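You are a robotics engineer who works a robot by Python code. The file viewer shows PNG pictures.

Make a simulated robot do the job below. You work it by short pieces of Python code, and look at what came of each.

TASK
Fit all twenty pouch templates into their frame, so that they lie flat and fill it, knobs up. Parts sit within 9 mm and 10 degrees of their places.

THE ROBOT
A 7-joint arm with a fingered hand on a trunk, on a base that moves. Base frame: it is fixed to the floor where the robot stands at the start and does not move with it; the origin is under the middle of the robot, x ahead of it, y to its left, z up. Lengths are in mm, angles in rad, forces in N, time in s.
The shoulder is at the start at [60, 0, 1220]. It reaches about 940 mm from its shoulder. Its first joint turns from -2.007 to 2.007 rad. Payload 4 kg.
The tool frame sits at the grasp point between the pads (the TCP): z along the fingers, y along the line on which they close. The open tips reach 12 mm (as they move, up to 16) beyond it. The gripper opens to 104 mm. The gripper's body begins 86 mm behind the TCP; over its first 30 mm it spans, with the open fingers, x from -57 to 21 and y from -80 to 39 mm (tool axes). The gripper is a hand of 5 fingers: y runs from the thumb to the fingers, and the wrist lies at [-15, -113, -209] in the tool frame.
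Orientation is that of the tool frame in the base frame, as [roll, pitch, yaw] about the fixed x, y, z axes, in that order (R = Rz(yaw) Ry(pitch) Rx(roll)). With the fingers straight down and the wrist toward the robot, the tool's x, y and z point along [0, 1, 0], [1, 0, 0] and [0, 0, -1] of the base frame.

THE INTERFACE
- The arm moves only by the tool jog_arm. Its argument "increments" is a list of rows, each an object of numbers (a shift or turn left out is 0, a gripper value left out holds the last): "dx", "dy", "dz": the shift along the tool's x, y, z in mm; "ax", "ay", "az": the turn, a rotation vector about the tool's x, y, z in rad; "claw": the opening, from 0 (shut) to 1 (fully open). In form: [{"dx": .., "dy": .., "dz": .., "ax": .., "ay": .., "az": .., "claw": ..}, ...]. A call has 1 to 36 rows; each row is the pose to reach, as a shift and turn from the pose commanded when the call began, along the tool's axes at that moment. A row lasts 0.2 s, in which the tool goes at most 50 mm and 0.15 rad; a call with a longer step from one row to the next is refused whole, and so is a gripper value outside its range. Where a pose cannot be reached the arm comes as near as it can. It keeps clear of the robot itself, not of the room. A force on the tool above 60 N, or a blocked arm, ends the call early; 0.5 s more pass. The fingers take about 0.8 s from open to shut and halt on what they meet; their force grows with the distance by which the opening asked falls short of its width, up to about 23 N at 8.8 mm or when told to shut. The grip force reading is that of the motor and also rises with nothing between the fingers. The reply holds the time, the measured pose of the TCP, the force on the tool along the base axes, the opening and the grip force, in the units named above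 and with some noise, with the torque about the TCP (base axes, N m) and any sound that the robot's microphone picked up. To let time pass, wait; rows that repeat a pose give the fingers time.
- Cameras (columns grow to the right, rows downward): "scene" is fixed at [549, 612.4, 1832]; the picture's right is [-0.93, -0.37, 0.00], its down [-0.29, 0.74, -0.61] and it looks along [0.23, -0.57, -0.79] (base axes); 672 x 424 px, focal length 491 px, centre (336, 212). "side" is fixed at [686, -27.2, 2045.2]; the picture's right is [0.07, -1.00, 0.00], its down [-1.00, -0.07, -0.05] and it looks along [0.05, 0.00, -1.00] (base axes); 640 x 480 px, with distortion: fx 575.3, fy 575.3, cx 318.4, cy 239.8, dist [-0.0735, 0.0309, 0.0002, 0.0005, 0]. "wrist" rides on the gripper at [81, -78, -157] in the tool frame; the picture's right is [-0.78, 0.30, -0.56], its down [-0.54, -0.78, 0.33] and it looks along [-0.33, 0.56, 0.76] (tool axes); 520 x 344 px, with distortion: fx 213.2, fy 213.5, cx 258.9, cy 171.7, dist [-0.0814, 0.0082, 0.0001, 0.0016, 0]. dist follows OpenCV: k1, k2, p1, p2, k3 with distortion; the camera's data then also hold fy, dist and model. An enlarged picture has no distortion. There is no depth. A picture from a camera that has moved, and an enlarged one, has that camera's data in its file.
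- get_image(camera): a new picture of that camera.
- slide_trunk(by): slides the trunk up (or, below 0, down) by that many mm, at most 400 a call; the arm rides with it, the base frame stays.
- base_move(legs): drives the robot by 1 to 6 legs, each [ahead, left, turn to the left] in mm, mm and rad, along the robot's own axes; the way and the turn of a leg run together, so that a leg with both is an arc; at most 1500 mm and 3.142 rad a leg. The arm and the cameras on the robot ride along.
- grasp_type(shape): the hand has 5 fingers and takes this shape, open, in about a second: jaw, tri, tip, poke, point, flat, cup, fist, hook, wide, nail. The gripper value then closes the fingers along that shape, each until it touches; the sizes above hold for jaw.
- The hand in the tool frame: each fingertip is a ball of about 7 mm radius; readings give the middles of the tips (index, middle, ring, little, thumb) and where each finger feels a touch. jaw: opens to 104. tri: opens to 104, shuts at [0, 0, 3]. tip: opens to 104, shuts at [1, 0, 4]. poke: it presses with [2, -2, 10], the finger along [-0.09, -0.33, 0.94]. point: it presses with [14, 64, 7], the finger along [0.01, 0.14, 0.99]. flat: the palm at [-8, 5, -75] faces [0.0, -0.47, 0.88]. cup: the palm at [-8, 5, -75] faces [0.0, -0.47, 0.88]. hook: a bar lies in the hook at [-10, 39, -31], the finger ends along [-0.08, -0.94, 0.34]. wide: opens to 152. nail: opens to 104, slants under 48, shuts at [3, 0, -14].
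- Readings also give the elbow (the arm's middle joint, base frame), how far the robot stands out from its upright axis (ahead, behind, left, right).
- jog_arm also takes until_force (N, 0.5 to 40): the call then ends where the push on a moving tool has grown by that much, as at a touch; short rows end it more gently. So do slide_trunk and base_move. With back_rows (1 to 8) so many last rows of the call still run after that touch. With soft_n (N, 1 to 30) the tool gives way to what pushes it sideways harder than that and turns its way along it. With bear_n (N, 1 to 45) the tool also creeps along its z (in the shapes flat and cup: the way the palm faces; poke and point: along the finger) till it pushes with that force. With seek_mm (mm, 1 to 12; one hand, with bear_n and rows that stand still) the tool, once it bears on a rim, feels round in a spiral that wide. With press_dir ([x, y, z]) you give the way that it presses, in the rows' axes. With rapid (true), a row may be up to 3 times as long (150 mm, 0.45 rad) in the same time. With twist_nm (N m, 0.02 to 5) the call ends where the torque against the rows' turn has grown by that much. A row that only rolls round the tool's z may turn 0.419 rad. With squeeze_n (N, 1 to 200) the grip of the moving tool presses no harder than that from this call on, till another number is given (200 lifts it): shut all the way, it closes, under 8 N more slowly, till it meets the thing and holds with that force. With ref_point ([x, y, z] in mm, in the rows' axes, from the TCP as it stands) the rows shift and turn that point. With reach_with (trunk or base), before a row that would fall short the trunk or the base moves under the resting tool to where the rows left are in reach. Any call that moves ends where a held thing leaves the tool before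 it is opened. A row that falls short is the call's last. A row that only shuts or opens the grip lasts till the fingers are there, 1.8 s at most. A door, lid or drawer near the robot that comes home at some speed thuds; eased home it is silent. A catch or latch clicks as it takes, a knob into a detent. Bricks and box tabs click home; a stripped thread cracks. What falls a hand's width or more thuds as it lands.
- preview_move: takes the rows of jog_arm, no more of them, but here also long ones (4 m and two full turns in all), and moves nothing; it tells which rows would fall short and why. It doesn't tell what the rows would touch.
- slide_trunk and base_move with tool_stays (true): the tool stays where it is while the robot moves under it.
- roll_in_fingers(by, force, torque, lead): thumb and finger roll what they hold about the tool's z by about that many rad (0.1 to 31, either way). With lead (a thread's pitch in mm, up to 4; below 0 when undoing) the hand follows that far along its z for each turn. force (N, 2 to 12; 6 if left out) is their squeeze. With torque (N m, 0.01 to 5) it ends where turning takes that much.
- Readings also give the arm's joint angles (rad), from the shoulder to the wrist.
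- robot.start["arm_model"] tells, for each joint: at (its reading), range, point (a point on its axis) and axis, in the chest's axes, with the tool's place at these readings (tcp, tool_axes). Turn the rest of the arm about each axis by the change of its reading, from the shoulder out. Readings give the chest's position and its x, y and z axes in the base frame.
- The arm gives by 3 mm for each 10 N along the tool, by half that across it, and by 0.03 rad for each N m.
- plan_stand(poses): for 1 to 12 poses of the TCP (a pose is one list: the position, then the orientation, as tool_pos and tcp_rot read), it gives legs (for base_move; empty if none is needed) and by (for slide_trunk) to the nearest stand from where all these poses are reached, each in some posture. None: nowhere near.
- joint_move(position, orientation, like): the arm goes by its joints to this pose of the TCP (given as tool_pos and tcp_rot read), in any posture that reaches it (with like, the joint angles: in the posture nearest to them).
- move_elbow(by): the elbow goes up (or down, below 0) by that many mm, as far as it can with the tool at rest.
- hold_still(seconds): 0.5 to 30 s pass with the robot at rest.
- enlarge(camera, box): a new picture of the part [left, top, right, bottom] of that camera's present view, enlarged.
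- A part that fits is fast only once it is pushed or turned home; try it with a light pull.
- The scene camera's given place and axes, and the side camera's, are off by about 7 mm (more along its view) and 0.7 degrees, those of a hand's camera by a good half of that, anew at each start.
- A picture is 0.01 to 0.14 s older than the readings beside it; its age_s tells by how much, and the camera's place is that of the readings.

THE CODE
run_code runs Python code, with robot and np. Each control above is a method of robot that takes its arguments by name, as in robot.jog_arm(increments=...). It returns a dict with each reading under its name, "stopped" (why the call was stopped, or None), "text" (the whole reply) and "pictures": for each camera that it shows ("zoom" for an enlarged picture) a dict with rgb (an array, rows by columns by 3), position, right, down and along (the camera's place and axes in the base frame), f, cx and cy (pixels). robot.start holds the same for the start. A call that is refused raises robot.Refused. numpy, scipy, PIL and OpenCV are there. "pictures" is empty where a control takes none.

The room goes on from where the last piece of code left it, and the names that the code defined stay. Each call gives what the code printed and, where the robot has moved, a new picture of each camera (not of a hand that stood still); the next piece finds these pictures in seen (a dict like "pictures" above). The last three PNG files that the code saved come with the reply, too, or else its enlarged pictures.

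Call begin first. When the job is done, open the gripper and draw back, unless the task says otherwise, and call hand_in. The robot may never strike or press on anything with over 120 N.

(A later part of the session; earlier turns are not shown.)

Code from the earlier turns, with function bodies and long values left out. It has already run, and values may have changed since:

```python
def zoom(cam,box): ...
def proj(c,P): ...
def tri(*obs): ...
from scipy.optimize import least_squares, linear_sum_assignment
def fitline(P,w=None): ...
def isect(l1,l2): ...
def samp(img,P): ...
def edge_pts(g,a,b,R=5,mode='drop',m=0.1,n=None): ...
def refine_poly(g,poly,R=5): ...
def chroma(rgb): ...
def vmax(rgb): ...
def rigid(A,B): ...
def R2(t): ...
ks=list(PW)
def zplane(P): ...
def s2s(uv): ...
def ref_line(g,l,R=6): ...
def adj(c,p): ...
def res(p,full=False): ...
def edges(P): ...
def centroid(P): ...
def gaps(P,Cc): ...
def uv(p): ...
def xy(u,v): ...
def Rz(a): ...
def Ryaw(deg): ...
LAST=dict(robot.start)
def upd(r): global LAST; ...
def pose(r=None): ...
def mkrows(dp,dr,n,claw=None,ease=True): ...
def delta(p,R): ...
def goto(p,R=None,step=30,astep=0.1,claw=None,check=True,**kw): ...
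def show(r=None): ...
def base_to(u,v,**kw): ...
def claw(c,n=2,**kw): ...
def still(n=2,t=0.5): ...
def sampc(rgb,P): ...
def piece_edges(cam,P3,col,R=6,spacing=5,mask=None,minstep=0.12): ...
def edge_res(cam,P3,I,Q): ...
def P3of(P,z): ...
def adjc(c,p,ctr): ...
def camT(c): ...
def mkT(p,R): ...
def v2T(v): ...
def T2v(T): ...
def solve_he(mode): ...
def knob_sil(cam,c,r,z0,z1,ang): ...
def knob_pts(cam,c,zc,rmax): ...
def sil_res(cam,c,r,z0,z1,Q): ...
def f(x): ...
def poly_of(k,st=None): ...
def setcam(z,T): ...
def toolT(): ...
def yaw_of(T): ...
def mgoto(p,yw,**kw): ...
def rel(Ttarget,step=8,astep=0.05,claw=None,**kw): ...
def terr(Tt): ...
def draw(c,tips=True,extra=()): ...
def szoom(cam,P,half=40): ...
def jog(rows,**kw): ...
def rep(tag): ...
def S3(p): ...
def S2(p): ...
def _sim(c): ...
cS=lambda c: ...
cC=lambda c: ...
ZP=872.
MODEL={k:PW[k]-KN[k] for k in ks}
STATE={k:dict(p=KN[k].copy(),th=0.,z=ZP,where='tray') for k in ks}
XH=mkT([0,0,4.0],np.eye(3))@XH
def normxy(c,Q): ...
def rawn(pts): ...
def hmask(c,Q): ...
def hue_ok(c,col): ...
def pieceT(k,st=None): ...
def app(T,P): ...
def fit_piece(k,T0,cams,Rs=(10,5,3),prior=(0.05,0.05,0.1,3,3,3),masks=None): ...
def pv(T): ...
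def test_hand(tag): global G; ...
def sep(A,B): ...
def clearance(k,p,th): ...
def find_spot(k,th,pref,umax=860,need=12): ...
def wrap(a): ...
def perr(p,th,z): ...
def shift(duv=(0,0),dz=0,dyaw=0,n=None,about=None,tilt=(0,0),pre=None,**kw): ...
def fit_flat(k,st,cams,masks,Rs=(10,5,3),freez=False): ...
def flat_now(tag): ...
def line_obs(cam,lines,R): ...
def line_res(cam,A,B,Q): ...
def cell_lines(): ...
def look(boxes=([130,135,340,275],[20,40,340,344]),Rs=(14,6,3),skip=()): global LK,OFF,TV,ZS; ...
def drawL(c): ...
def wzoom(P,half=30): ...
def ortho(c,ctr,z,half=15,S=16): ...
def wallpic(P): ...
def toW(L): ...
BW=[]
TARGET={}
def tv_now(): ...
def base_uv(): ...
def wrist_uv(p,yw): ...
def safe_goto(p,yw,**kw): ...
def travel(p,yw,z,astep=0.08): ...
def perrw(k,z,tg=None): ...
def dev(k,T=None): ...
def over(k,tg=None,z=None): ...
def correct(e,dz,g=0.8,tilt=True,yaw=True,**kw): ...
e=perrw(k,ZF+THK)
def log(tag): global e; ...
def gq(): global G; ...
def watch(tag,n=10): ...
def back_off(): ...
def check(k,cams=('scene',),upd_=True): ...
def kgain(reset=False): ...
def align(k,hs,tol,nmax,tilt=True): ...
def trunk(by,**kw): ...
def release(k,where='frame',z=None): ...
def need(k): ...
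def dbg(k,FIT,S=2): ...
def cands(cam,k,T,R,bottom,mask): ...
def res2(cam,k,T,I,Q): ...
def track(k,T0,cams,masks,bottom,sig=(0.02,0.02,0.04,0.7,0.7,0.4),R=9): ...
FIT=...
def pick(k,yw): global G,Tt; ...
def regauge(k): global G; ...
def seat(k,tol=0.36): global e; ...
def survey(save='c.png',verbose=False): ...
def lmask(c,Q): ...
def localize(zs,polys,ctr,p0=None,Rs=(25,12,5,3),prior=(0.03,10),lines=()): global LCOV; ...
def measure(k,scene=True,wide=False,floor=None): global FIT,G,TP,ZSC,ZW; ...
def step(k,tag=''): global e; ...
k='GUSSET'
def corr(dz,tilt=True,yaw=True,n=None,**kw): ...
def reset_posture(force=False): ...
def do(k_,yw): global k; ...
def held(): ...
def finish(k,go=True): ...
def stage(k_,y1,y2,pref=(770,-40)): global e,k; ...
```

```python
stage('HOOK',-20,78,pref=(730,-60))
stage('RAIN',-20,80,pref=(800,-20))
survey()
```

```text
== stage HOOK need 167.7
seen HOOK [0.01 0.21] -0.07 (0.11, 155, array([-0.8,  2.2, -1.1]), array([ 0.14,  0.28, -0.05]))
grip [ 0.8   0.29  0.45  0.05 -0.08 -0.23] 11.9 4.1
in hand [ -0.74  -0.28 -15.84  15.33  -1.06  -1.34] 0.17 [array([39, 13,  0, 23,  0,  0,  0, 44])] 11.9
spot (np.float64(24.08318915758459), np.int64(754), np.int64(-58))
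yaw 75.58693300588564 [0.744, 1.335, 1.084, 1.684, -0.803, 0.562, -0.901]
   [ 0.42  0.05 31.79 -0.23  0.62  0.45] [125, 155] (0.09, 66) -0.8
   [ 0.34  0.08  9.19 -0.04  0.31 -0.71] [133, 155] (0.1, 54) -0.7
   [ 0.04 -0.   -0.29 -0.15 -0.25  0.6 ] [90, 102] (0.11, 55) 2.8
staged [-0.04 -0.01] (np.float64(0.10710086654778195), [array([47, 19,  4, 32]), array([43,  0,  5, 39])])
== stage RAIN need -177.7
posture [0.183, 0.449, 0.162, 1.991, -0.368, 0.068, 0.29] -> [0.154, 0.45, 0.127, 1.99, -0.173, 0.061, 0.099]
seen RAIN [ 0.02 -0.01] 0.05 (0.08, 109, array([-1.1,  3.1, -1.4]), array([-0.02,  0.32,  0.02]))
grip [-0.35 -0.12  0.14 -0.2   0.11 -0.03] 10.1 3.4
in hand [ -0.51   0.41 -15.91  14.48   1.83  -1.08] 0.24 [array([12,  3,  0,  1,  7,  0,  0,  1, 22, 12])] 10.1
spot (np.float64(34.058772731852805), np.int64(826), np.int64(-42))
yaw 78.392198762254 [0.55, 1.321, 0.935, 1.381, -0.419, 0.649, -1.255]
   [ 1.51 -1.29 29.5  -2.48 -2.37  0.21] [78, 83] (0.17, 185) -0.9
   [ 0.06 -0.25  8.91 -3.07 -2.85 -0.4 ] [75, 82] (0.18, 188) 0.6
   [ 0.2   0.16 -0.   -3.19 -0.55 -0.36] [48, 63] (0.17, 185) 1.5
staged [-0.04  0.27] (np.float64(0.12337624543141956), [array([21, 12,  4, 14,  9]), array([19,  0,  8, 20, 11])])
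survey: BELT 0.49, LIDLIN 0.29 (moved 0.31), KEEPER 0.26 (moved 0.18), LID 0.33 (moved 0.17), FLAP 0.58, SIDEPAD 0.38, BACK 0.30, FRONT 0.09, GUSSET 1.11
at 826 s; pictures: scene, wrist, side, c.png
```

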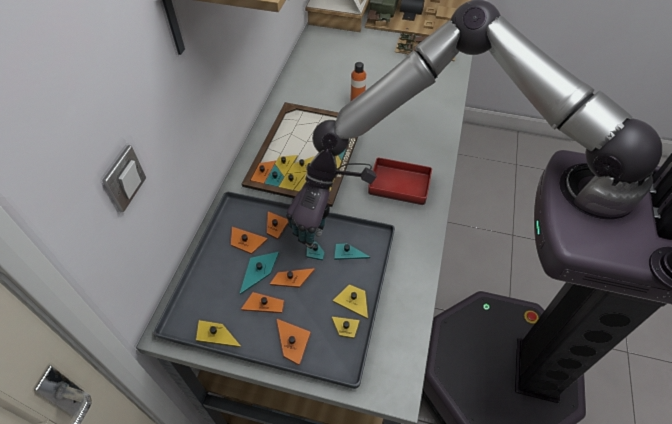

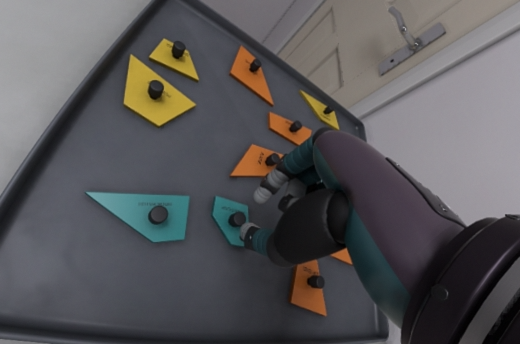

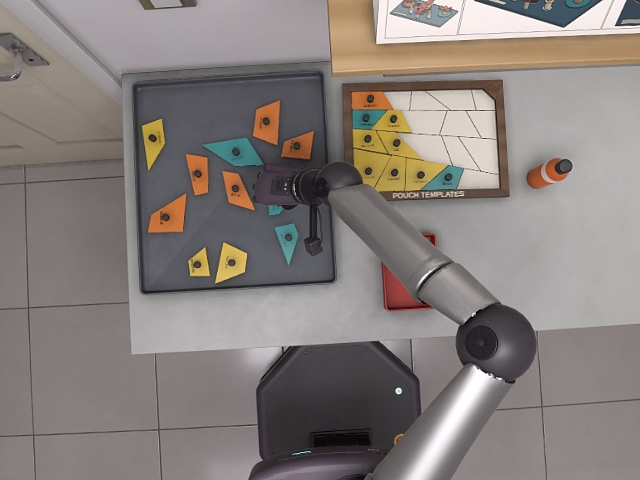

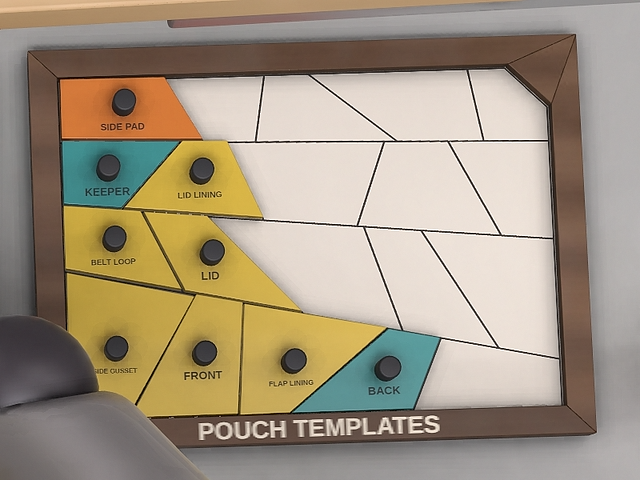

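```python
localize.__defaults__=(None,(25,12,5,3),(0.012,10),())
stage('CORNER',40,-58,pref=(790,80))
do('BINDING',-75)
```

```text
== stage CORNER need -98.1
posture [0.14, 0.44, 0.101, 2.009, 0.096, 0.052, -0.173] -> [0.133, 0.44, 0.096, 2.009, 0.098, 0.054, -0.169]
seen CORNER [ 0.01 -0.02] 0.02 (0.08, 97, array([-1.4,  1.6, -0.9]), array([-0.31,  0.15,  0.03]))
grip [-0.19  0.2   0.43 -0.26  0.11 -0.06] 10.8 3.7
in hand [  0.02  -0.1  -15.88 -45.85   0.31  -0.69] 0.11 [array([ 8,  0,  0,  0,  0,  0, 45, 60])] 10.8
Traceback (most recent call last):
  File "code53", line 3, in <module>
    stage('CORNER',40,-58,pref=(790,80))
    ~~~~~^^^^^^^^^^^^^^^^^^^^^^^^^^^^^^^
  File "code49", line 5, in stage
    th=th0+np.radians(y2-y1); s=find_spot(k,th,pref,need=22); p=xy(*s[1:]); tg=dict(p=p,th=th); print('spot',s)
                                                                    ~^^^^
TypeError: 'NoneType' object is not subscriptable
at 848 s; pictures: scene, wrist, side, 2035_zoom.png, 2036_zoom.png, 2040_zoom.png
```

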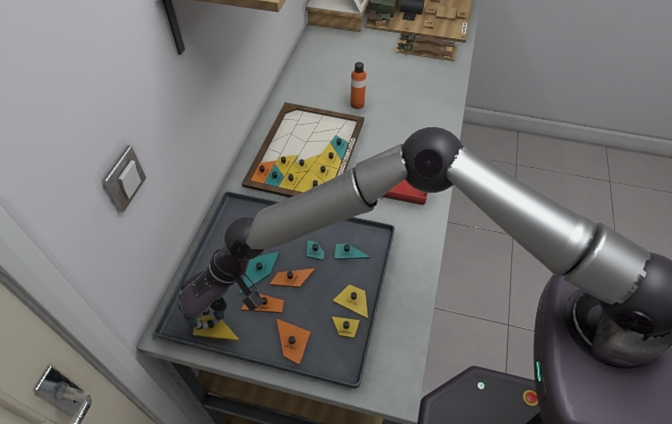

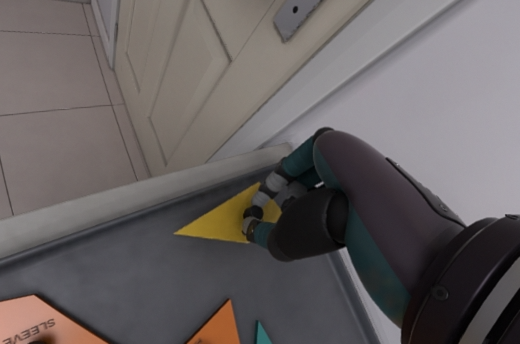

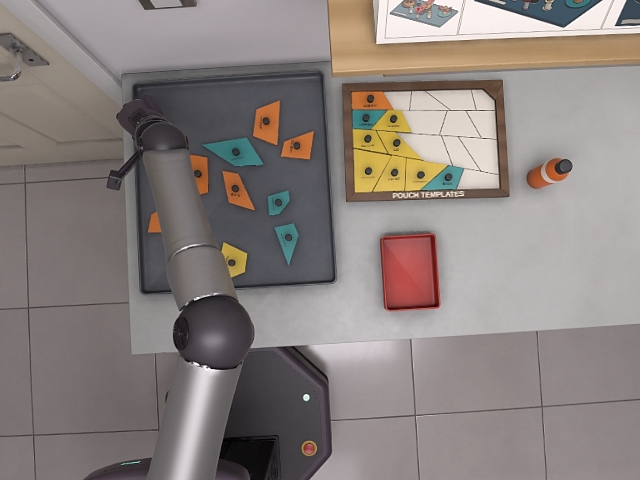

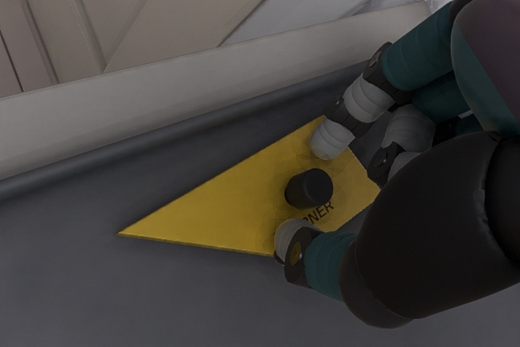

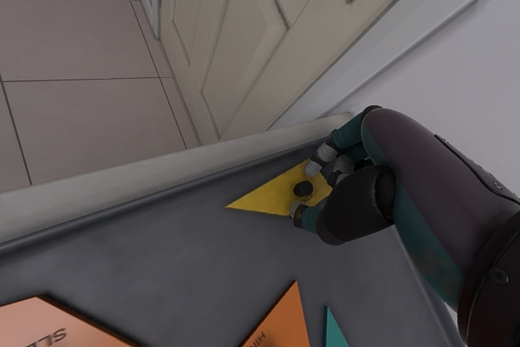

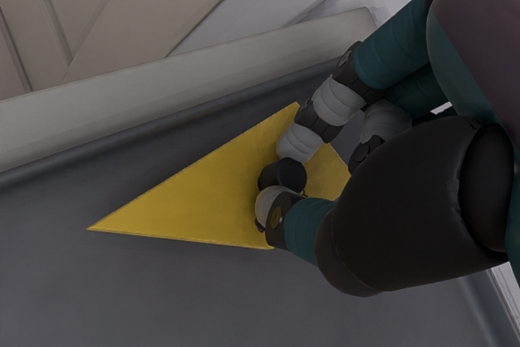

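```python
def setdown(k,p,th):
    global e
    tg=dict(p=p,th=th)
    print('yaw',over(k,tg,ZP+32),LAST['joint angles'])
    def st_(wide=False):
        global e
        still(1); measure(k,wide=wide,floor=ZP); e=perrw(k,ZP,tg); print('  ',e,[int(x.sum()) for x in FIT[2]],LK[:2],LAST['force'][2]); assert held()
    st_(True); shift(-e[:2],dz=8-e[2],n=5); st_()
    r=shift(dz=-e[2]-0.7,n=4,until_force=4); st_()
    if e[2]>0.7 and LAST['force'][2]<1.5: shift(dz=-e[2]-0.5); st_()
    assert e[2]<1.0
    release(k,'tray',ZP); still(1); look()
    zc=szoom('scene',[*STATE[k]['p'],ZP],40); zw=setcam(zoom('wrist',[150,150,320,290]),TV@XH)
    s1,o=fit_flat(k,STATE[k],[zc,zw],[None,hmask],Rs=(6,3)); print('staged',uv(s1['p']-STATE[k]['p']),o[1:3]); STATE[k]=s1
th=np.radians(-98); s=find_spot(k,th,(790,80),need=12); print(s,clearance(k,xy(*s[1:]),th))
setdown(k,xy(*s[1:]),th)
do('BINDING',-75)
```

```text
(np.float64(4.47213595499958), np.int64(794), np.int64(78)) 12.57730664880043
yaw -59.251535166812346 [-0.71, 1.164, -0.857, 1.754, 0.555, 0.278, 0.852]
   [-2.52 -1.65 31.4  -1.6   1.87  1.87] [114, 120] (0.12, 286) -0.5
   [ 0.88 -0.01  7.45 -2.55  1.27  1.53] [156, 134] (0.13, 273) -0.4
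   [ 1.48 -0.12  0.29 -2.81 -0.28  0.48] [113, 87] (0.13, 276) 2.9
staged [-0.05 -0.  ] (np.float64(0.0902430054909158), [array([ 0,  7, 40, 47]), array([ 6,  5, 42, 55])])
== BINDING need 82.2
posture [0.152, 0.44, 0.113, 2.007, -0.061, 0.052, -0.016] -> [0.155, 0.44, 0.115, 2.007, -0.061, 0.052, -0.017]
seen BINDING [-0.02 -0.  ] 0.01 (0.13, 264, array([-1.3, -0.6,  0.3]), array([-0.03, -0.11, -0.02]))
grip [0.39 0.1  0.33 0.11 0.11 0.08] 11.3 3.3
in hand [  1.09   0.12 -15.67  68.47  -1.3   -1.62] 0.29 [array([ 7,  0,  2,  0, 28,  0,  0, 17])] 11.3
survey: BELT 0.45, LIDLIN 0.24, KEEPER 0.29, LID 0.41 (moved 0.22), FLAP 0.58, SIDEPAD 0.38, BACK 0.33, FRONT 0.12, GUSSET 1.09
place yaw 6.6 [0.202, 1.333, 0.48, 0.853, -0.663, 0.41, 0.18]
  start  [ 3.14 -1.11 31.31 -0.85 -0.71  0.56] dev 3.67 fit 0.36 [91, 92] loc (0.17, 406) G [  1.21  -0.01 -15.97  67.35] Fz -0.4
  down   [-0.11 -0.38 15.35  1.89 -0.23 -0.42] dev 0.93 fit 0.26 [106, 79] loc (0.16, 423) G [  1.17  -0.07 -16.37  69.61] Fz -0.1
  down   [ 0.86 -0.   10.37  0.63  0.33 -0.55] dev 1.15 fit 0.26 [108, 75] loc (0.17, 408) G [  1.18  -0.14 -16.39  69.66] Fz -0.4
  align  [-0.46  0.23  8.31  0.19  0.47 -0.48] dev 0.53 fit 0.28 [108, 84] loc (0.16, 406) G [  1.22  -0.17 -16.47  69.72] Fz -0.7
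  align  [-0.12  0.43 10.09  0.17  0.4  -0.46] dev 0.54 fit 0.30 [108, 88] loc (0.16, 400) G [  1.18  -0.14 -16.37  69.7 ] Fz 0.8
  align  [ 0.28  0.77  8.88 -0.7   0.61 -0.91] dev 0.68 fit 0.30 [108, 96] loc (0.16, 402) G [  1.4    0.03 -16.52  68.82] Fz -0.1
  align  [ 0.62  0.29  8.96 -0.24  0.23 -0.65] dev 0.76 fit 0.38 [109, 91] loc (0.16, 402) G [  1.61   0.   -16.76  68.81] Fz 0.1
  align  [ 0.54 -0.19 10.32 -0.22 -0.15 -0.59] dev 0.67 fit 0.27 [108, 85] loc (0.18, 405) G [  1.42   0.   -16.59  68.82] Fz 0.2
  align  [ 0.11  0.13  9.17 -0.16 -0.06 -0.61] dev 0.20 fit 0.29 [108, 89] loc (0.17, 402) G [  1.42   0.01 -16.58  68.88] Fz 0.4
  in     [-0.15 -0.04  1.93 -0.24 -0.04 -0.24] dev 0.23 fit 0.20 [66, 64] loc (0.17, 396) G [  1.47   0.08 -16.65  68.8 ] Fz 0.0
  touch  [-0.51 -0.18 -0.26 -0.2   0.2  -0.01] dev 0.57 fit 0.16 [64, 67] loc (0.17, 397) G [  1.52  -0.07 -16.52  68.84] Fz 1.1
  lift   [-0.29  0.06  1.64 -0.36 -0.12 -0.16] dev 0.42 fit 0.22 [66, 64] loc (0.16, 398) G [  1.44   0.02 -16.71  68.68] Fz 0.0
  align  [ 0.21 -0.87  2.78 -0.37 -0.19 -0.13] dev 0.96 fit 0.21 [66, 64] loc (0.16, 400) G [  1.38   0.01 -16.69  68.67] Fz -0.3
  align  [ 0.41  0.3   1.82  0.1  -0.27 -0.06] dev 0.44 fit 0.20 [66, 64] loc (0.15, 402) G [  1.41  -0.03 -16.76  68.63] Fz 0.2
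  align  [-0.4   0.15  2.8   0.11 -0.25 -0.21] dev 0.43 fit 0.22 [66, 62] loc (0.17, 394) G [  1.42   0.02 -16.72  68.65] Fz -1.1
  align  [-0.13  0.26  1.78  0.13 -0.22 -0.16] dev 0.37 fit 0.21 [66, 63] loc (0.17, 397) G [  1.45  -0.02 -16.75  68.67] Fz -0.4
  touch  [ 0.29  0.08 -0.38  0.43  0.27 -0.19] dev 0.49 fit 0.19 [65, 64] loc (0.17, 400) G [  1.53  -0.2  -16.43  68.97] Fz 1.4
  lift   [-0.68  0.24  1.78  0.16 -0.2  -0.06] dev 0.73 fit 0.21 [66, 64] loc (0.17, 399) G [  1.36   0.02 -16.65  68.7 ] Fz 0.4
  align  [ 0.1  -0.48  2.95  0.17 -0.22 -0.02] dev 0.50 fit 0.20 [66, 64] loc (0.17, 398) G [  1.35   0.   -16.69  68.71] Fz -0.3
  align  [-0.14 -0.21  1.07  0.15 -0.22 -0.02] dev 0.28 fit 0.18 [65, 63] loc (0.17, 393) G [  1.42  -0.02 -16.7   68.69] Fz -0.6
  touch  [ 0.29 -0.3  -0.38  0.25  0.12 -0.17] dev 0.41 fit 0.17 [64, 65] loc (0.17, 399) G [  1.54  -0.18 -16.56  68.79] Fz 1.3
seated True
at 929 s; pictures: scene, wrist, side, c.png, a.png
```

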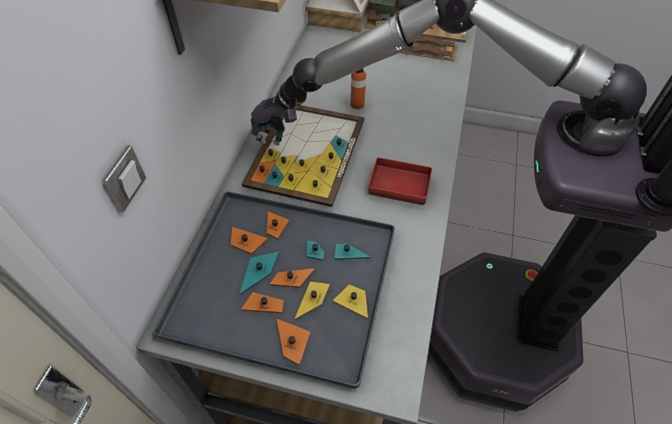

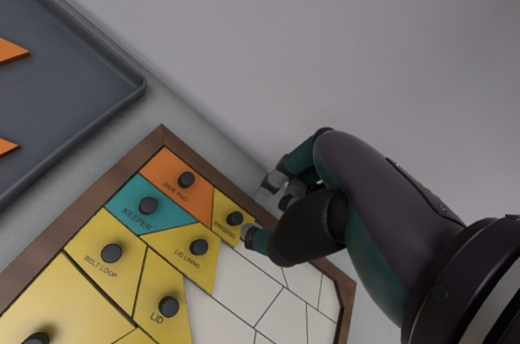

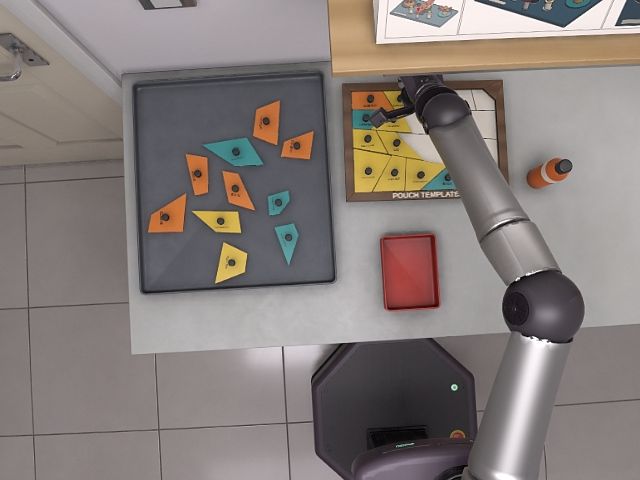

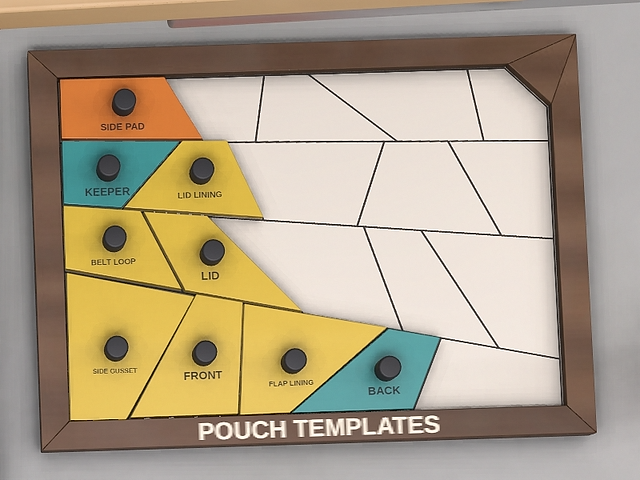

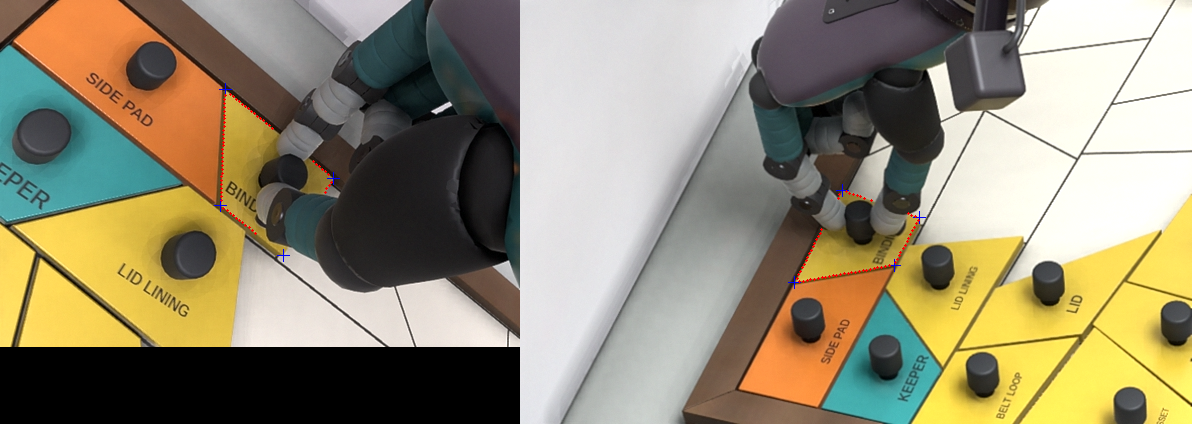

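```python
do('MESH',13)
do('HOOK',-68)
```

```text
== MESH need -12.9
seen MESH [0.05 0.17] 0.03 (0.13, 301, array([-1.5,  0.6,  1.5]), array([0.01, 0.15, 0.11]))
grip [0.44 0.35 0.14 0.04 0.1  0.02] 8.4 3.0
in hand [ -1.31   0.38 -15.73 -19.18  -0.44   1.29] 0.23 [array([42, 16, 35, 55,  0,  0, 35, 36])] 7.7
survey: BELT 0.46, LIDLIN 0.24, KEEPER 0.28, LID 0.41, FLAP 0.58, SIDEPAD 0.36, BACK 0.32, FRONT 0.12, BINDING 0.17 (moved 0.40), GUSSET 1.09
place yaw -0.8 [0.037, 1.023, 0.049, 1.408, -0.525, 0.065, 0.492]
  start  [ 1.25 -3.12 31.07 -4.79 -0.6   2.44] dev 7.19 fit 0.49 [200, 198] loc (0.18, 476) G [ -1.15   0.13 -16.47 -23.99] Fz 0.0
  down   [-0.09  0.31 15.61  4.03 -0.6  -0.92] dev 5.19 fit 0.33 [194, 165] loc (0.19, 476) G [ -1.3   -0.49 -16.66 -18.81] Fz -0.5
  down   [-0.29  0.49 10.07 -2.56  0.29  0.13] dev 2.82 fit 0.29 [217, 179] loc (0.21, 433) G [ -1.09   0.33 -16.24 -22.31] Fz 0.4
  align  [ 0.74 -0.26  9.22  0.22  0.72 -0.88] dev 0.87 fit 0.32 [209, 185] loc (0.2, 461) G [ -0.72   0.25 -16.32 -21.44] Fz 0.0
  align  [ 0.4   0.11 10.13  0.34  0.14 -0.71] dev 0.53 fit 0.31 [212, 185] loc (0.21, 463) G [ -0.74   0.2  -16.37 -21.36] Fz 0.0
  align  [ 0.39  0.4   9.19  0.32  0.19 -0.7 ] dev 0.48 fit 0.33 [208, 189] loc (0.21, 431) G [ -0.75   0.24 -16.29 -21.35] Fz 0.1
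  align  [ 0.41  0.56  9.3  -0.19  0.14 -0.64] dev 0.56 fit 0.33 [211, 182] loc (0.2, 434) G [ -0.76   0.25 -16.27 -21.36] Fz -0.6
  align  [-0.36 -0.49 10.31 -0.17  0.1  -0.7 ] dev 0.42 fit 0.31 [211, 168] loc (0.19, 453) G [ -0.71   0.21 -16.38 -21.33] Fz -0.4
  in     [-0.69 -0.46  2.65 -0.3  -0.04 -0.65] dev 0.86 fit 0.17 [151, 115] loc (0.21, 432) G [ -0.74   0.3  -16.4  -21.46] Fz -0.7
  align  [-0.55 -0.12  1.76 -0.27  0.01 -0.67] dev 0.76 fit 0.23 [150, 121] loc (0.2, 432) G [ -0.72   0.34 -16.35 -21.44] Fz -0.5
  align  [-0.34 -0.33  1.95  0.16 -0.09 -0.52] dev 0.37 fit 0.28 [147, 121] loc (0.21, 430) G [ -0.73   0.41 -16.28 -21.51] Fz -0.4
  touch  [-0.34 -0.17  0.1   0.23 -0.1   0.03] dev 0.38 fit 0.16 [152, 118] loc (0.2, 432) G [ -0.85   0.27 -16.27 -21.44] Fz 0.4
seated True
== HOOK need 69.8
seen HOOK [0.08 0.06] 0.12 (0.14, 283, array([-1.3,  0.5,  1.2]), array([-0.11,  0.06, -0.13]))
grip [ 0.4   0.28  0.04  0.23 -0.14 -0.24] 6.2 3.8
in hand [ -1.96  -0.41 -15.99 160.18   1.47  -2.75] 0.16 [array([15,  0, 10,  1, 34, 22,  0,  0])] 8.0
survey: BELT 0.46, LIDLIN 0.17, KEEPER 0.28, MESH 0.77 (moved 1.02), LID 0.32, FLAP 0.59, SIDEPAD 0.37, BACK 0.33, FRONT 0.12, BINDING 0.17, GUSSET 1.09
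place yaw 0.4 [0.248, 1.365, 0.637, 0.819, -1.002, 0.506, 0.459]
  start  [ 4.91  1.39 30.05 -2.18  0.43  2.72] dev 5.75 fit 0.28 [87, 93] loc (0.13, 418) G [ -1.57  -0.18 -16.84 158.11] Fz 0.0
  down   [ 1.03 -0.39 16.24 -0.87 -0.2  -0.79] dev 1.41 fit 0.45 [87, 67] loc (0.15, 427) G [ -1.32  -0.6  -17.08 157.73] Fz 0.7
  down   [ 0.07 -1.23 10.03 -0.1  -0.96 -1.18] dev 0.88 fit 0.42 [79, 59] loc (0.16, 416) G [ -1.23  -0.76 -17.37 157.51] Fz 0.5
  align  [ 0.09 -0.36  8.79 -0.11 -0.17 -0.87] dev 0.32 fit 0.42 [71, 58] loc (0.17, 412) G [ -1.28  -0.71 -17.25 157.49] Fz 0.2
  in     [ 0.4   0.1   2.66  0.31  0.09 -1.29] dev 0.54 fit 0.28 [76, 67] loc (0.17, 419) G [ -1.51  -0.21 -16.85 157.89] Fz -0.4
  align  [-0.17 -0.1   0.89  0.29  0.13 -1.28] dev 0.32 fit 0.23 [85, 68] loc (0.17, 418) G [ -1.61  -0.18 -16.61 157.88] Fz -0.1
  touch  [-0.19 -0.66 -0.22  4.51  0.35  0.19] dev 4.54 fit 0.22 [74, 63] loc (0.18, 420) G [ -1.93  -0.86 -16.67 162.08] Fz 0.3
  lift   [ 0.16  0.13  2.25 -2.25 -0.55 -0.04] dev 1.94 fit 0.24 [55, 68] loc (0.15, 414) G [ -1.66  -0.41 -16.68 159.07] Fz -0.5
  align  [-0.64 -0.08  0.73 -0.91 -0.08 -0.36] dev 1.48 fit 0.24 [78, 70] loc (0.17, 418) G [ -1.65  -0.33 -16.72 158.79] Fz 0.5
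  align  [-0.06 -0.13  3.13 -0.41 -0.14 -0.22] dev 0.44 fit 0.29 [45, 60] loc (0.17, 416) G [ -1.67  -0.33 -16.71 158.79] Fz 0.3
  align  [ 0.44  0.14  1.44  0.09 -0.13 -0.17] dev 0.44 fit 0.27 [81, 67] loc (0.18, 413) G [ -1.68  -0.32 -16.73 158.8 ] Fz 0.5
  align  [-0.3  -0.16  2.33  0.13 -0.07 -0.36] dev 0.35 fit 0.27 [56, 63] loc (0.17, 419) G [ -1.63  -0.32 -16.76 158.82] Fz -0.4
  touch  [ 0.18  0.08 -0.38 -0.09  0.1  -0.63] dev 0.21 fit 0.19 [85, 68] loc (0.17, 418) G [ -1.56  -0.32 -16.57 158.62] Fz 0.1
seated True
at 1037 s; pictures: scene, wrist, side, c.png, a.png
```

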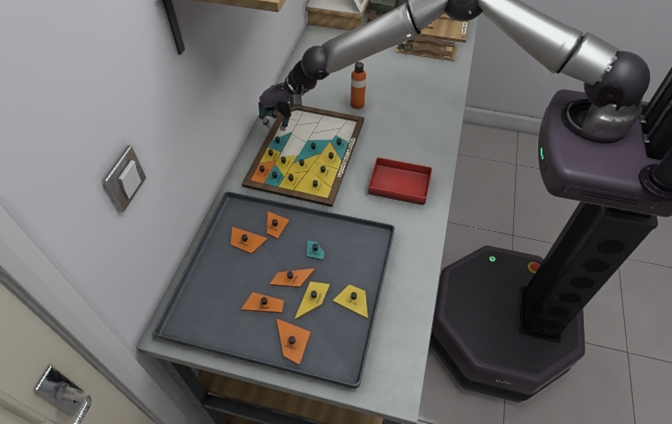

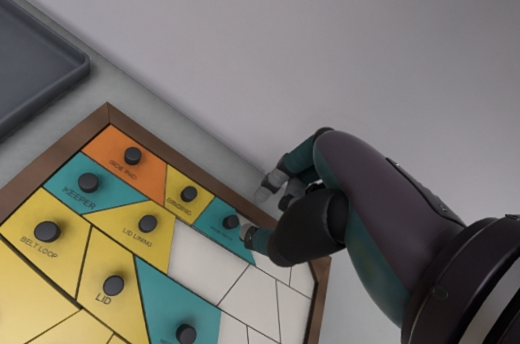

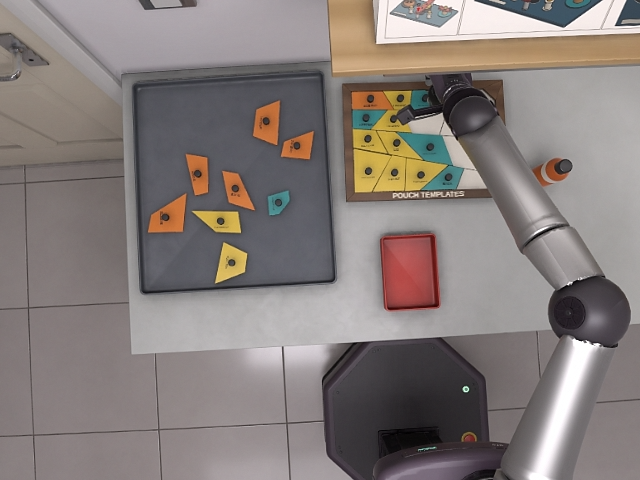

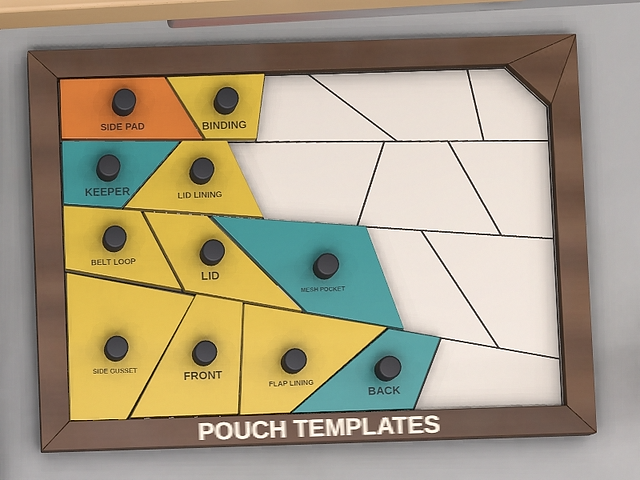

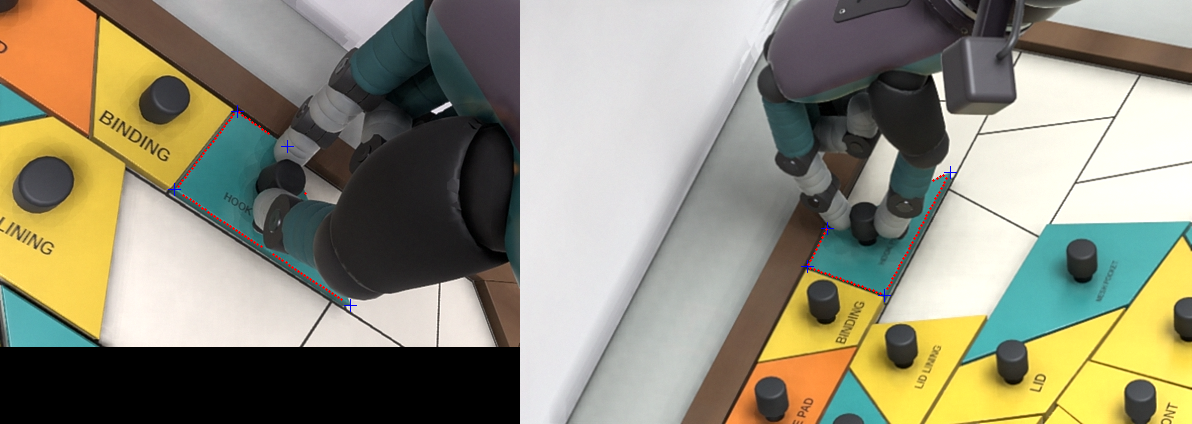

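```python
NOM={j:dict(TARGET[j]) for j in ks}
WALL=[l+np.array([0,0,-0.75]) for l in BW]
def sdist(P,Q):  # distance of points P to convex polygon Q (outside positive)
    N=edges(Q); d=((P[None]-Q[:,None])*N[:,None]).sum(2).max(0); return d
def retarget(k):
    n=NOM[k]; M=MODEL[k]; pts=np.vstack([a+np.linspace(0.08,0.92,7)[:,None]*(b-a) for a,b in zip(M,np.roll(M,-1,0))])
    others=[(poly_of(j)[:,:2] if STATE[j]['where']=='frame' else MODEL[j]@R2(NOM[j]['th']).T+NOM[j]['p']) for j in ks if j!=k and np.linalg.norm(NOM[j]['p']-n['p'])<130]
    def g(x):
        P=pts@R2(n['th']+x[2]).T+n['p']+x[:2]
        return np.min([sdist(P,Q) for Q in others]+[-(P@l[:2]+l[2]) for l in WALL],0)
    o=least_squares(lambda x:np.r_[np.exp(-g(x)/1.2),x[:2]*0.1,x[2]*3],np.zeros(3),x_scale=[1,1,.02],diff_step=None)
    print('retarget',k,uv(o.x[:2]),np.degrees(o.x[2]).round(2),'min gap',g(np.zeros(3)).min().round(2),'->',g(o.x).min().round(2))
    assert np.abs(o.x[:2]).max()<1.2
    TARGET[k]=dict(p=n['p']+o.x[:2],th=n['th']+o.x[2])
def do(k_,yw):
    global k
    k=k_; print('==',k,'need',round(need(k),1)); reset_posture(); pick(k,yw); 
    if base_uv()[1]>-90: survey()
    retarget(k); finish(k)
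do('DIVIDER',-58)
do('BASE',-7)
```

```text
== DIVIDER need 93.4
posture [0.239, 0.454, 0.34, 1.993, -1.194, 0.162, 1.15] -> [-0.075, 0.431, -0.033, 1.991, -0.124, 0.072, 0.162]
seen DIVIDER [-0.07 -0.03] 0.15 (0.12, 82, array([-1.8, -0.3,  1.1]), array([-0.18, -0.2 , -0.02]))
grip [-0.22 -0.29  0.01  0.14  0.07 -0.02] 7.7 3.0
in hand [  0.97   0.34 -15.68  50.66   0.84   0.4 ] 0.2 [array([ 0, 21, 17, 22, 27,  0,  0, 39])] 7.8
survey: BELT 0.45, HOOK 0.64 (moved 0.75), LIDLIN 0.21, KEEPER 0.27, MESH 0.77, LID 0.32, FLAP 0.59, SIDEPAD 0.37, BACK 0.33, FRONT 0.12, BINDING 0.29 (moved 0.60), GUSSET 1.10
retarget DIVIDER [0.02 0.11] -0.44 min gap 0.93 -> 1.15
place yaw 35.2 [0.288, 1.281, 0.525, 0.965, -0.042, 0.476, -0.833]
  start  [ 3.97 -1.73 31.12 -3.52 -1.24  1.52] dev 6.98 fit 0.39 [139, 146] loc (0.18, 565) G [  1.68  -0.15 -17.13  47.44] Fz -0.2
  down   [-0.86  0.82 15.22 -0.25 -0.33  0.49] dev 1.11 fit 0.43 [134, 150] loc (0.19, 560) G [  1.6   -0.   -16.91  47.69] Fz -0.3
  down   [-0.43 -1.06 10.46  4.81 -1.15  0.47] dev 3.45 fit 0.30 [129, 139] loc (0.2, 531) G [  0.95  -0.76 -16.69  52.76] Fz -0.3
  align  [ 0.3  -0.35  8.64 -4.46  0.71 -0.5 ] dev 4.02 fit 0.30 [127, 149] loc (0.2, 548) G [  1.19   0.09 -17.01  47.22] Fz 0.0
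  align  [ 0.42 -0.62  9.51  1.85  1.61 -1.31] dev 1.94 fit 0.31 [138, 142] loc (0.2, 536) G [  1.49  -0.2  -17.06  49.77] Fz 0.2
  align  [ 0.26  0.28  8.47  0.19  0.3  -0.42] dev 0.39 fit 0.31 [127, 148] loc (0.19, 532) G [  1.45  -0.27 -17.1   49.84] Fz 0.3
  in     [-0.03  0.62  2.68 -2.31 -0.23  0.04] dev 1.87 fit 0.24 [92, 99] loc (0.2, 536) G [  1.18   0.25 -16.96  47.32] Fz -0.3
  align  [-0.32 -0.58  0.64 -0.89 -0.3   1.25] dev 1.25 fit 0.20 [104, 98] loc (0.21, 532) G [  1.05   0.38 -16.85  46.86] Fz 0.0
  align  [ 0.38 -0.89  2.81  2.75 -1.13  1.34] dev 2.63 fit 0.25 [106, 93] loc (0.22, 525) G [  0.85  -0.17 -16.71  49.63] Fz 0.3
  align  [-0.16  0.19  1.49  0.65 -0.1   0.19] dev 0.72 fit 0.25 [106, 97] loc (0.21, 533) G [  1.23  -0.22 -17.06  49.57] Fz -1.0
  align  [-0.06  0.2   2.38  0.22 -0.13  0.19] dev 0.37 fit 0.27 [102, 98] loc (0.22, 534) G [  1.24  -0.26 -17.17  49.64] Fz -0.8
  touch  [ 0.09  0.05 -0.39  0.33  0.37 -0.32] dev 0.35 fit 0.32 [106, 97] loc (0.21, 529) G [  1.24  -0.46 -17.08  49.76] Fz 0.3
seated True
== BASE need 7.4
seen BASE [0.2  0.12] 0.02 (0.15, 242, array([-2. , -0.3,  0.4]), array([ 0.1 , -0.04,  0.07]))
grip [ 0.32 -0.06  0.7  -0.04 -0.01 -0.03] 8.5 3.6
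in hand [ -2.01   0.54 -16.81   1.14  -0.14   3.72] 0.24 [array([17, 16, 37, 43,  0,  0, 36, 42])] 9.2
survey: BELT 0.46, HOOK 0.70 (moved 1.63), LIDLIN 0.50 (moved 0.39), DIVIDER 0.47 (moved 0.55), KEEPER 0.28, MESH 1.16 (moved 0.36), LID 0.32, FLAP 0.58, SIDEPAD 0.38, BACK 0.33, FRONT 0.12, BINDING 1.13 (moved 1.21), GUSSET 1.09
retarget BASE [-0.41 -0.31] 0.09 min gap 1.03 -> 1.14
place yaw -0.8 [0.091, 1.012, 0.044, 1.44, 0.164, 0.045, -0.23]
  start  [ 2.03 -0.42 29.82 -4.91 -0.09  4.17] dev 4.94 fit 0.49 [159, 128] loc (0.18, 548) G [ -1.82   0.66 -17.22  -3.43] Fz 0.8
  down   [-0.11 -1.48 16.57  2.39 -0.56  2.08] dev 3.61 fit 0.42 [164, 128] loc (0.18, 543) G [ -2.16   0.05 -17.28  -0.15] Fz -0.2
  down   [-0.73  1.49  9.87 -2.11  0.13 -0.42] dev 2.93 fit 0.38 [189, 144] loc (0.16, 502) G [ -1.93   0.48 -17.26  -2.8 ] Fz -0.5
  align  [ 0.23 -0.69  8.93 -0.16  0.31 -0.42] dev 0.79 fit 0.36 [189, 145] loc (0.16, 498) G [ -1.84   0.39 -17.5   -2.75] Fz -0.5
  align  [ 1.16  0.64 10.18 -0.16  0.3  -0.45] dev 1.18 fit 0.36 [188, 146] loc (0.18, 508) G [ -1.82   0.38 -17.52  -2.74] Fz 0.9
  align  [-0.59 -0.65  8.37 -0.13  0.34 -0.46] dev 0.53 fit 0.35 [189, 145] loc (0.17, 499) G [ -1.84   0.37 -17.51  -2.73] Fz -0.1
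  align  [-0.51 -0.5   9.53 -0.14  0.29 -0.5 ] dev 0.50 fit 0.36 [190, 145] loc (0.17, 497) G [ -1.81   0.36 -17.56  -2.73] Fz -1.3
  align  [ 0.46 -0.1   8.62 -0.14  0.33 -0.46] dev 0.55 fit 0.35 [189, 144] loc (0.17, 497) G [ -1.85   0.39 -17.46  -2.73] Fz 0.8
  align  [-0.61  0.65  9.81 -0.1   0.38 -0.46] dev 0.84 fit 0.37 [189, 146] loc (0.17, 502) G [ -1.85   0.4  -17.46  -2.7 ] Fz -0.3
  align  [-0.6   0.66  9.76 -0.11  0.35 -0.47] dev 0.85 fit 0.37 [189, 146] loc (0.18, 501) G [ -1.85   0.39 -17.47  -2.71] Fz 0.1
  align  [ 0.66  0.11  7.85 -0.16  0.33 -0.43] dev 0.74 fit 0.37 [190, 145] loc (0.18, 498) G [ -1.84   0.38 -17.5   -2.75] Fz 0.3
  align  [-0.03  0.15  9.89 -0.15  0.34 -0.43] dev 0.21 fit 0.36 [190, 144] loc (0.18, 499) G [ -1.83   0.38 -17.51  -2.74] Fz -0.1
  in     [-0.15  0.39  2.62 -0.16  0.17 -0.6 ] dev 0.48 fit 0.20 [113, 88] loc (0.17, 489) G [ -1.84   0.42 -17.59  -2.74] Fz -0.9
  align  [ 0.11 -0.58  1.62 -0.23  0.1  -0.59] dev 0.67 fit 0.20 [113, 88] loc (0.16, 487) G [ -1.82   0.37 -17.65  -2.81] Fz -0.4
  align  [-0.13  0.56  1.78 -0.15  0.21 -0.56] dev 0.63 fit 0.18 [113, 88] loc (0.16, 490) G [ -1.82   0.36 -17.68  -2.73] Fz 0.0
  align  [ 0.14 -0.3   2.95 -0.12  0.18 -0.65] dev 0.39 fit 0.20 [113, 88] loc (0.17, 492) G [ -1.8    0.38 -17.68  -2.7 ] Fz 0.2
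  touch  [-0.03 -0.4  -0.47 -0.16  0.17  0.08] dev 0.41 fit 0.18 [113, 87] loc (0.16, 486) G [ -1.94   0.17 -17.55  -2.74] Fz 0.2
seated True
at 1154 s; pictures: scene, wrist, side, c.png, a.png
```

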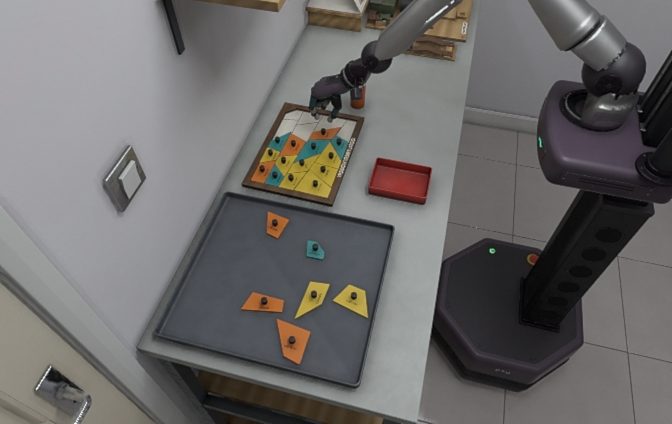

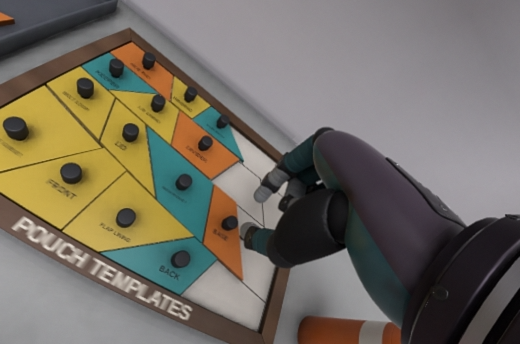

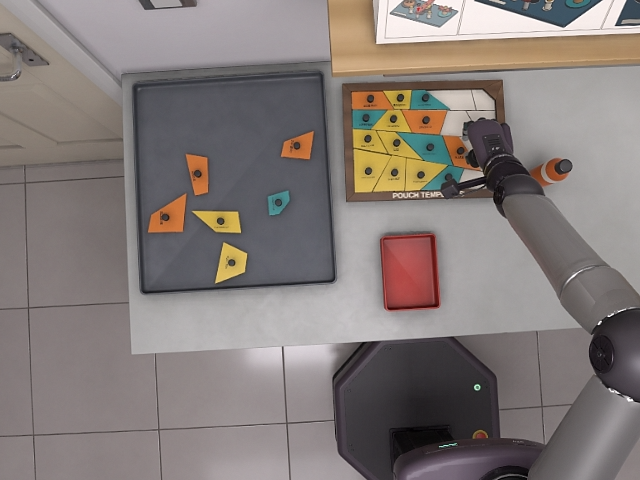

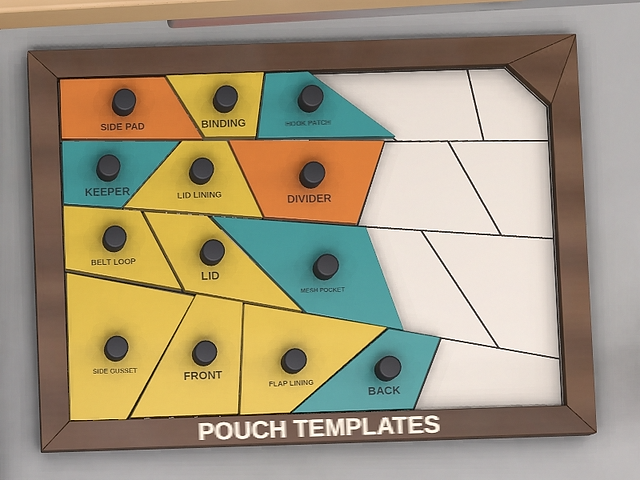

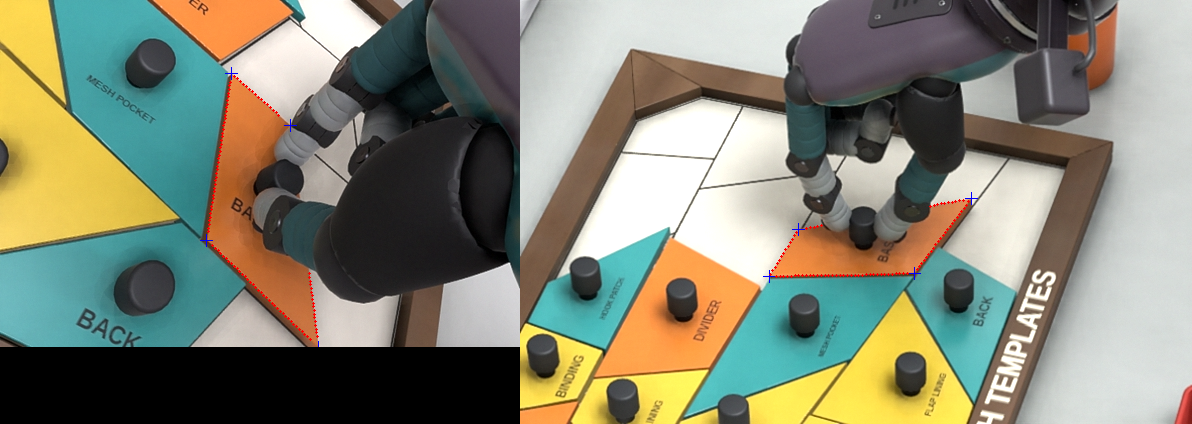

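```python
GZ=14.7
do('HINGE',-83)
```

```text
== HINGE need 78.3
seen HINGE [ 0.07 -0.03] 0.08 (0.09, 89, array([-1.3, -0.2,  0.3]), array([0.08, 0.11, 0.04]))
grip [ 0.35 -0.15  0.48 -0.15  0.11  0.09] 12.6 3.1
in hand [  0.47  -0.55 -15.95  75.98  -0.61   0.43] 0.34 [array([ 0, 18,  0, 12, 26,  0,  0, 36])] 12.7
survey: BELT 0.45, HOOK 0.70, LIDLIN 0.50, DIVIDER 0.47, KEEPER 0.28, MESH 1.23 (moved 0.18), LID 0.32, BASE 0.46 (moved 0.46), FLAP 0.58, SIDEPAD 0.37, BACK 0.33, FRONT 0.12, BINDING 1.12, GUSSET 1.09
retarget HINGE [-0.2   0.63] 0.27 min gap 0.82 -> 1.15
place yaw -4.5 [0.213, 0.925, 0.086, 1.684, 0.033, -0.113, -0.141]
  start  [ 1.61 -2.8  29.49  0.91 -0.92  0.25] dev 3.04 fit 0.39 [105, 89] loc (0.14, 378) G [  0.72  -1.28 -17.34  76.84] Fz 0.7
  down   [ 0.07  0.37 16.49 -1.44 -0.78  0.82] dev 1.24 fit 0.39 [106, 105] loc (0.15, 367) G [  0.76  -0.98 -17.    75.12] Fz 0.0
  down   [ 0.31 -0.45  9.56 -1.21  0.08  0.43] dev 1.14 fit 0.33 [104, 93] loc (0.15, 363) G [  0.86  -1.   -17.19  74.48] Fz 0.2
  align  [ 0.36  0.11  8.66 -0.07  0.08  0.23] dev 0.37 fit 0.27 [107, 78] loc (0.15, 359) G [  0.9   -1.12 -17.32  74.48] Fz -0.3
  in     [-0.12  0.22  1.49  0.62  0.45  1.06] dev 0.65 fit 0.20 [88, 65] loc (0.15, 352) G [  0.23  -1.06 -17.88  75.16] Fz -0.6
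  align  [-0.17 -0.12  2.58  0.65 -0.69  1.04] dev 0.72 fit 0.21 [85, 68] loc (0.15, 353) G [  0.25  -1.38 -17.96  75.21] Fz -0.6
  align  [-0.16  0.26  1.91  0.58 -0.08  1.2 ] dev 0.66 fit 0.19 [87, 67] loc (0.15, 356) G [  0.18  -1.26 -17.92  75.63] Fz -0.7
  align  [-0.58  0.42  3.37 -0.66  0.14  2.67] dev 1.04 fit 0.22 [77, 73] loc (0.15, 358) G [ -0.23  -0.85 -17.81  74.9 ] Fz -0.4
  align  [-0.01  0.36  1.92 -0.4   0.08  1.25] dev 0.57 fit 0.26 [73, 66] loc (0.15, 351) G [  0.26  -0.88 -17.6   75.17] Fz -1.0
  align  [-0.02  0.57  2.37  0.09  0.09  1.08] dev 0.53 fit 0.24 [71, 66] loc (0.15, 355) G [  0.23  -0.84 -17.57  75.15] Fz 0.5
  align  [0.1  0.51 1.54 0.11 0.12 0.95] dev 0.53 fit 0.22 [87, 67] loc (0.16, 353) G [  0.29  -0.89 -17.59  75.15] Fz -0.4
  touch  [ 0.31  0.19 -0.25  0.08 -0.21  0.36] dev 0.32 fit 0.20 [87, 64] loc (0.15, 347) G [  0.51  -1.17 -17.33  75.16] Fz 1.0
seated True
at 1206 s; pictures: scene, wrist, side, c.png, a.png
```

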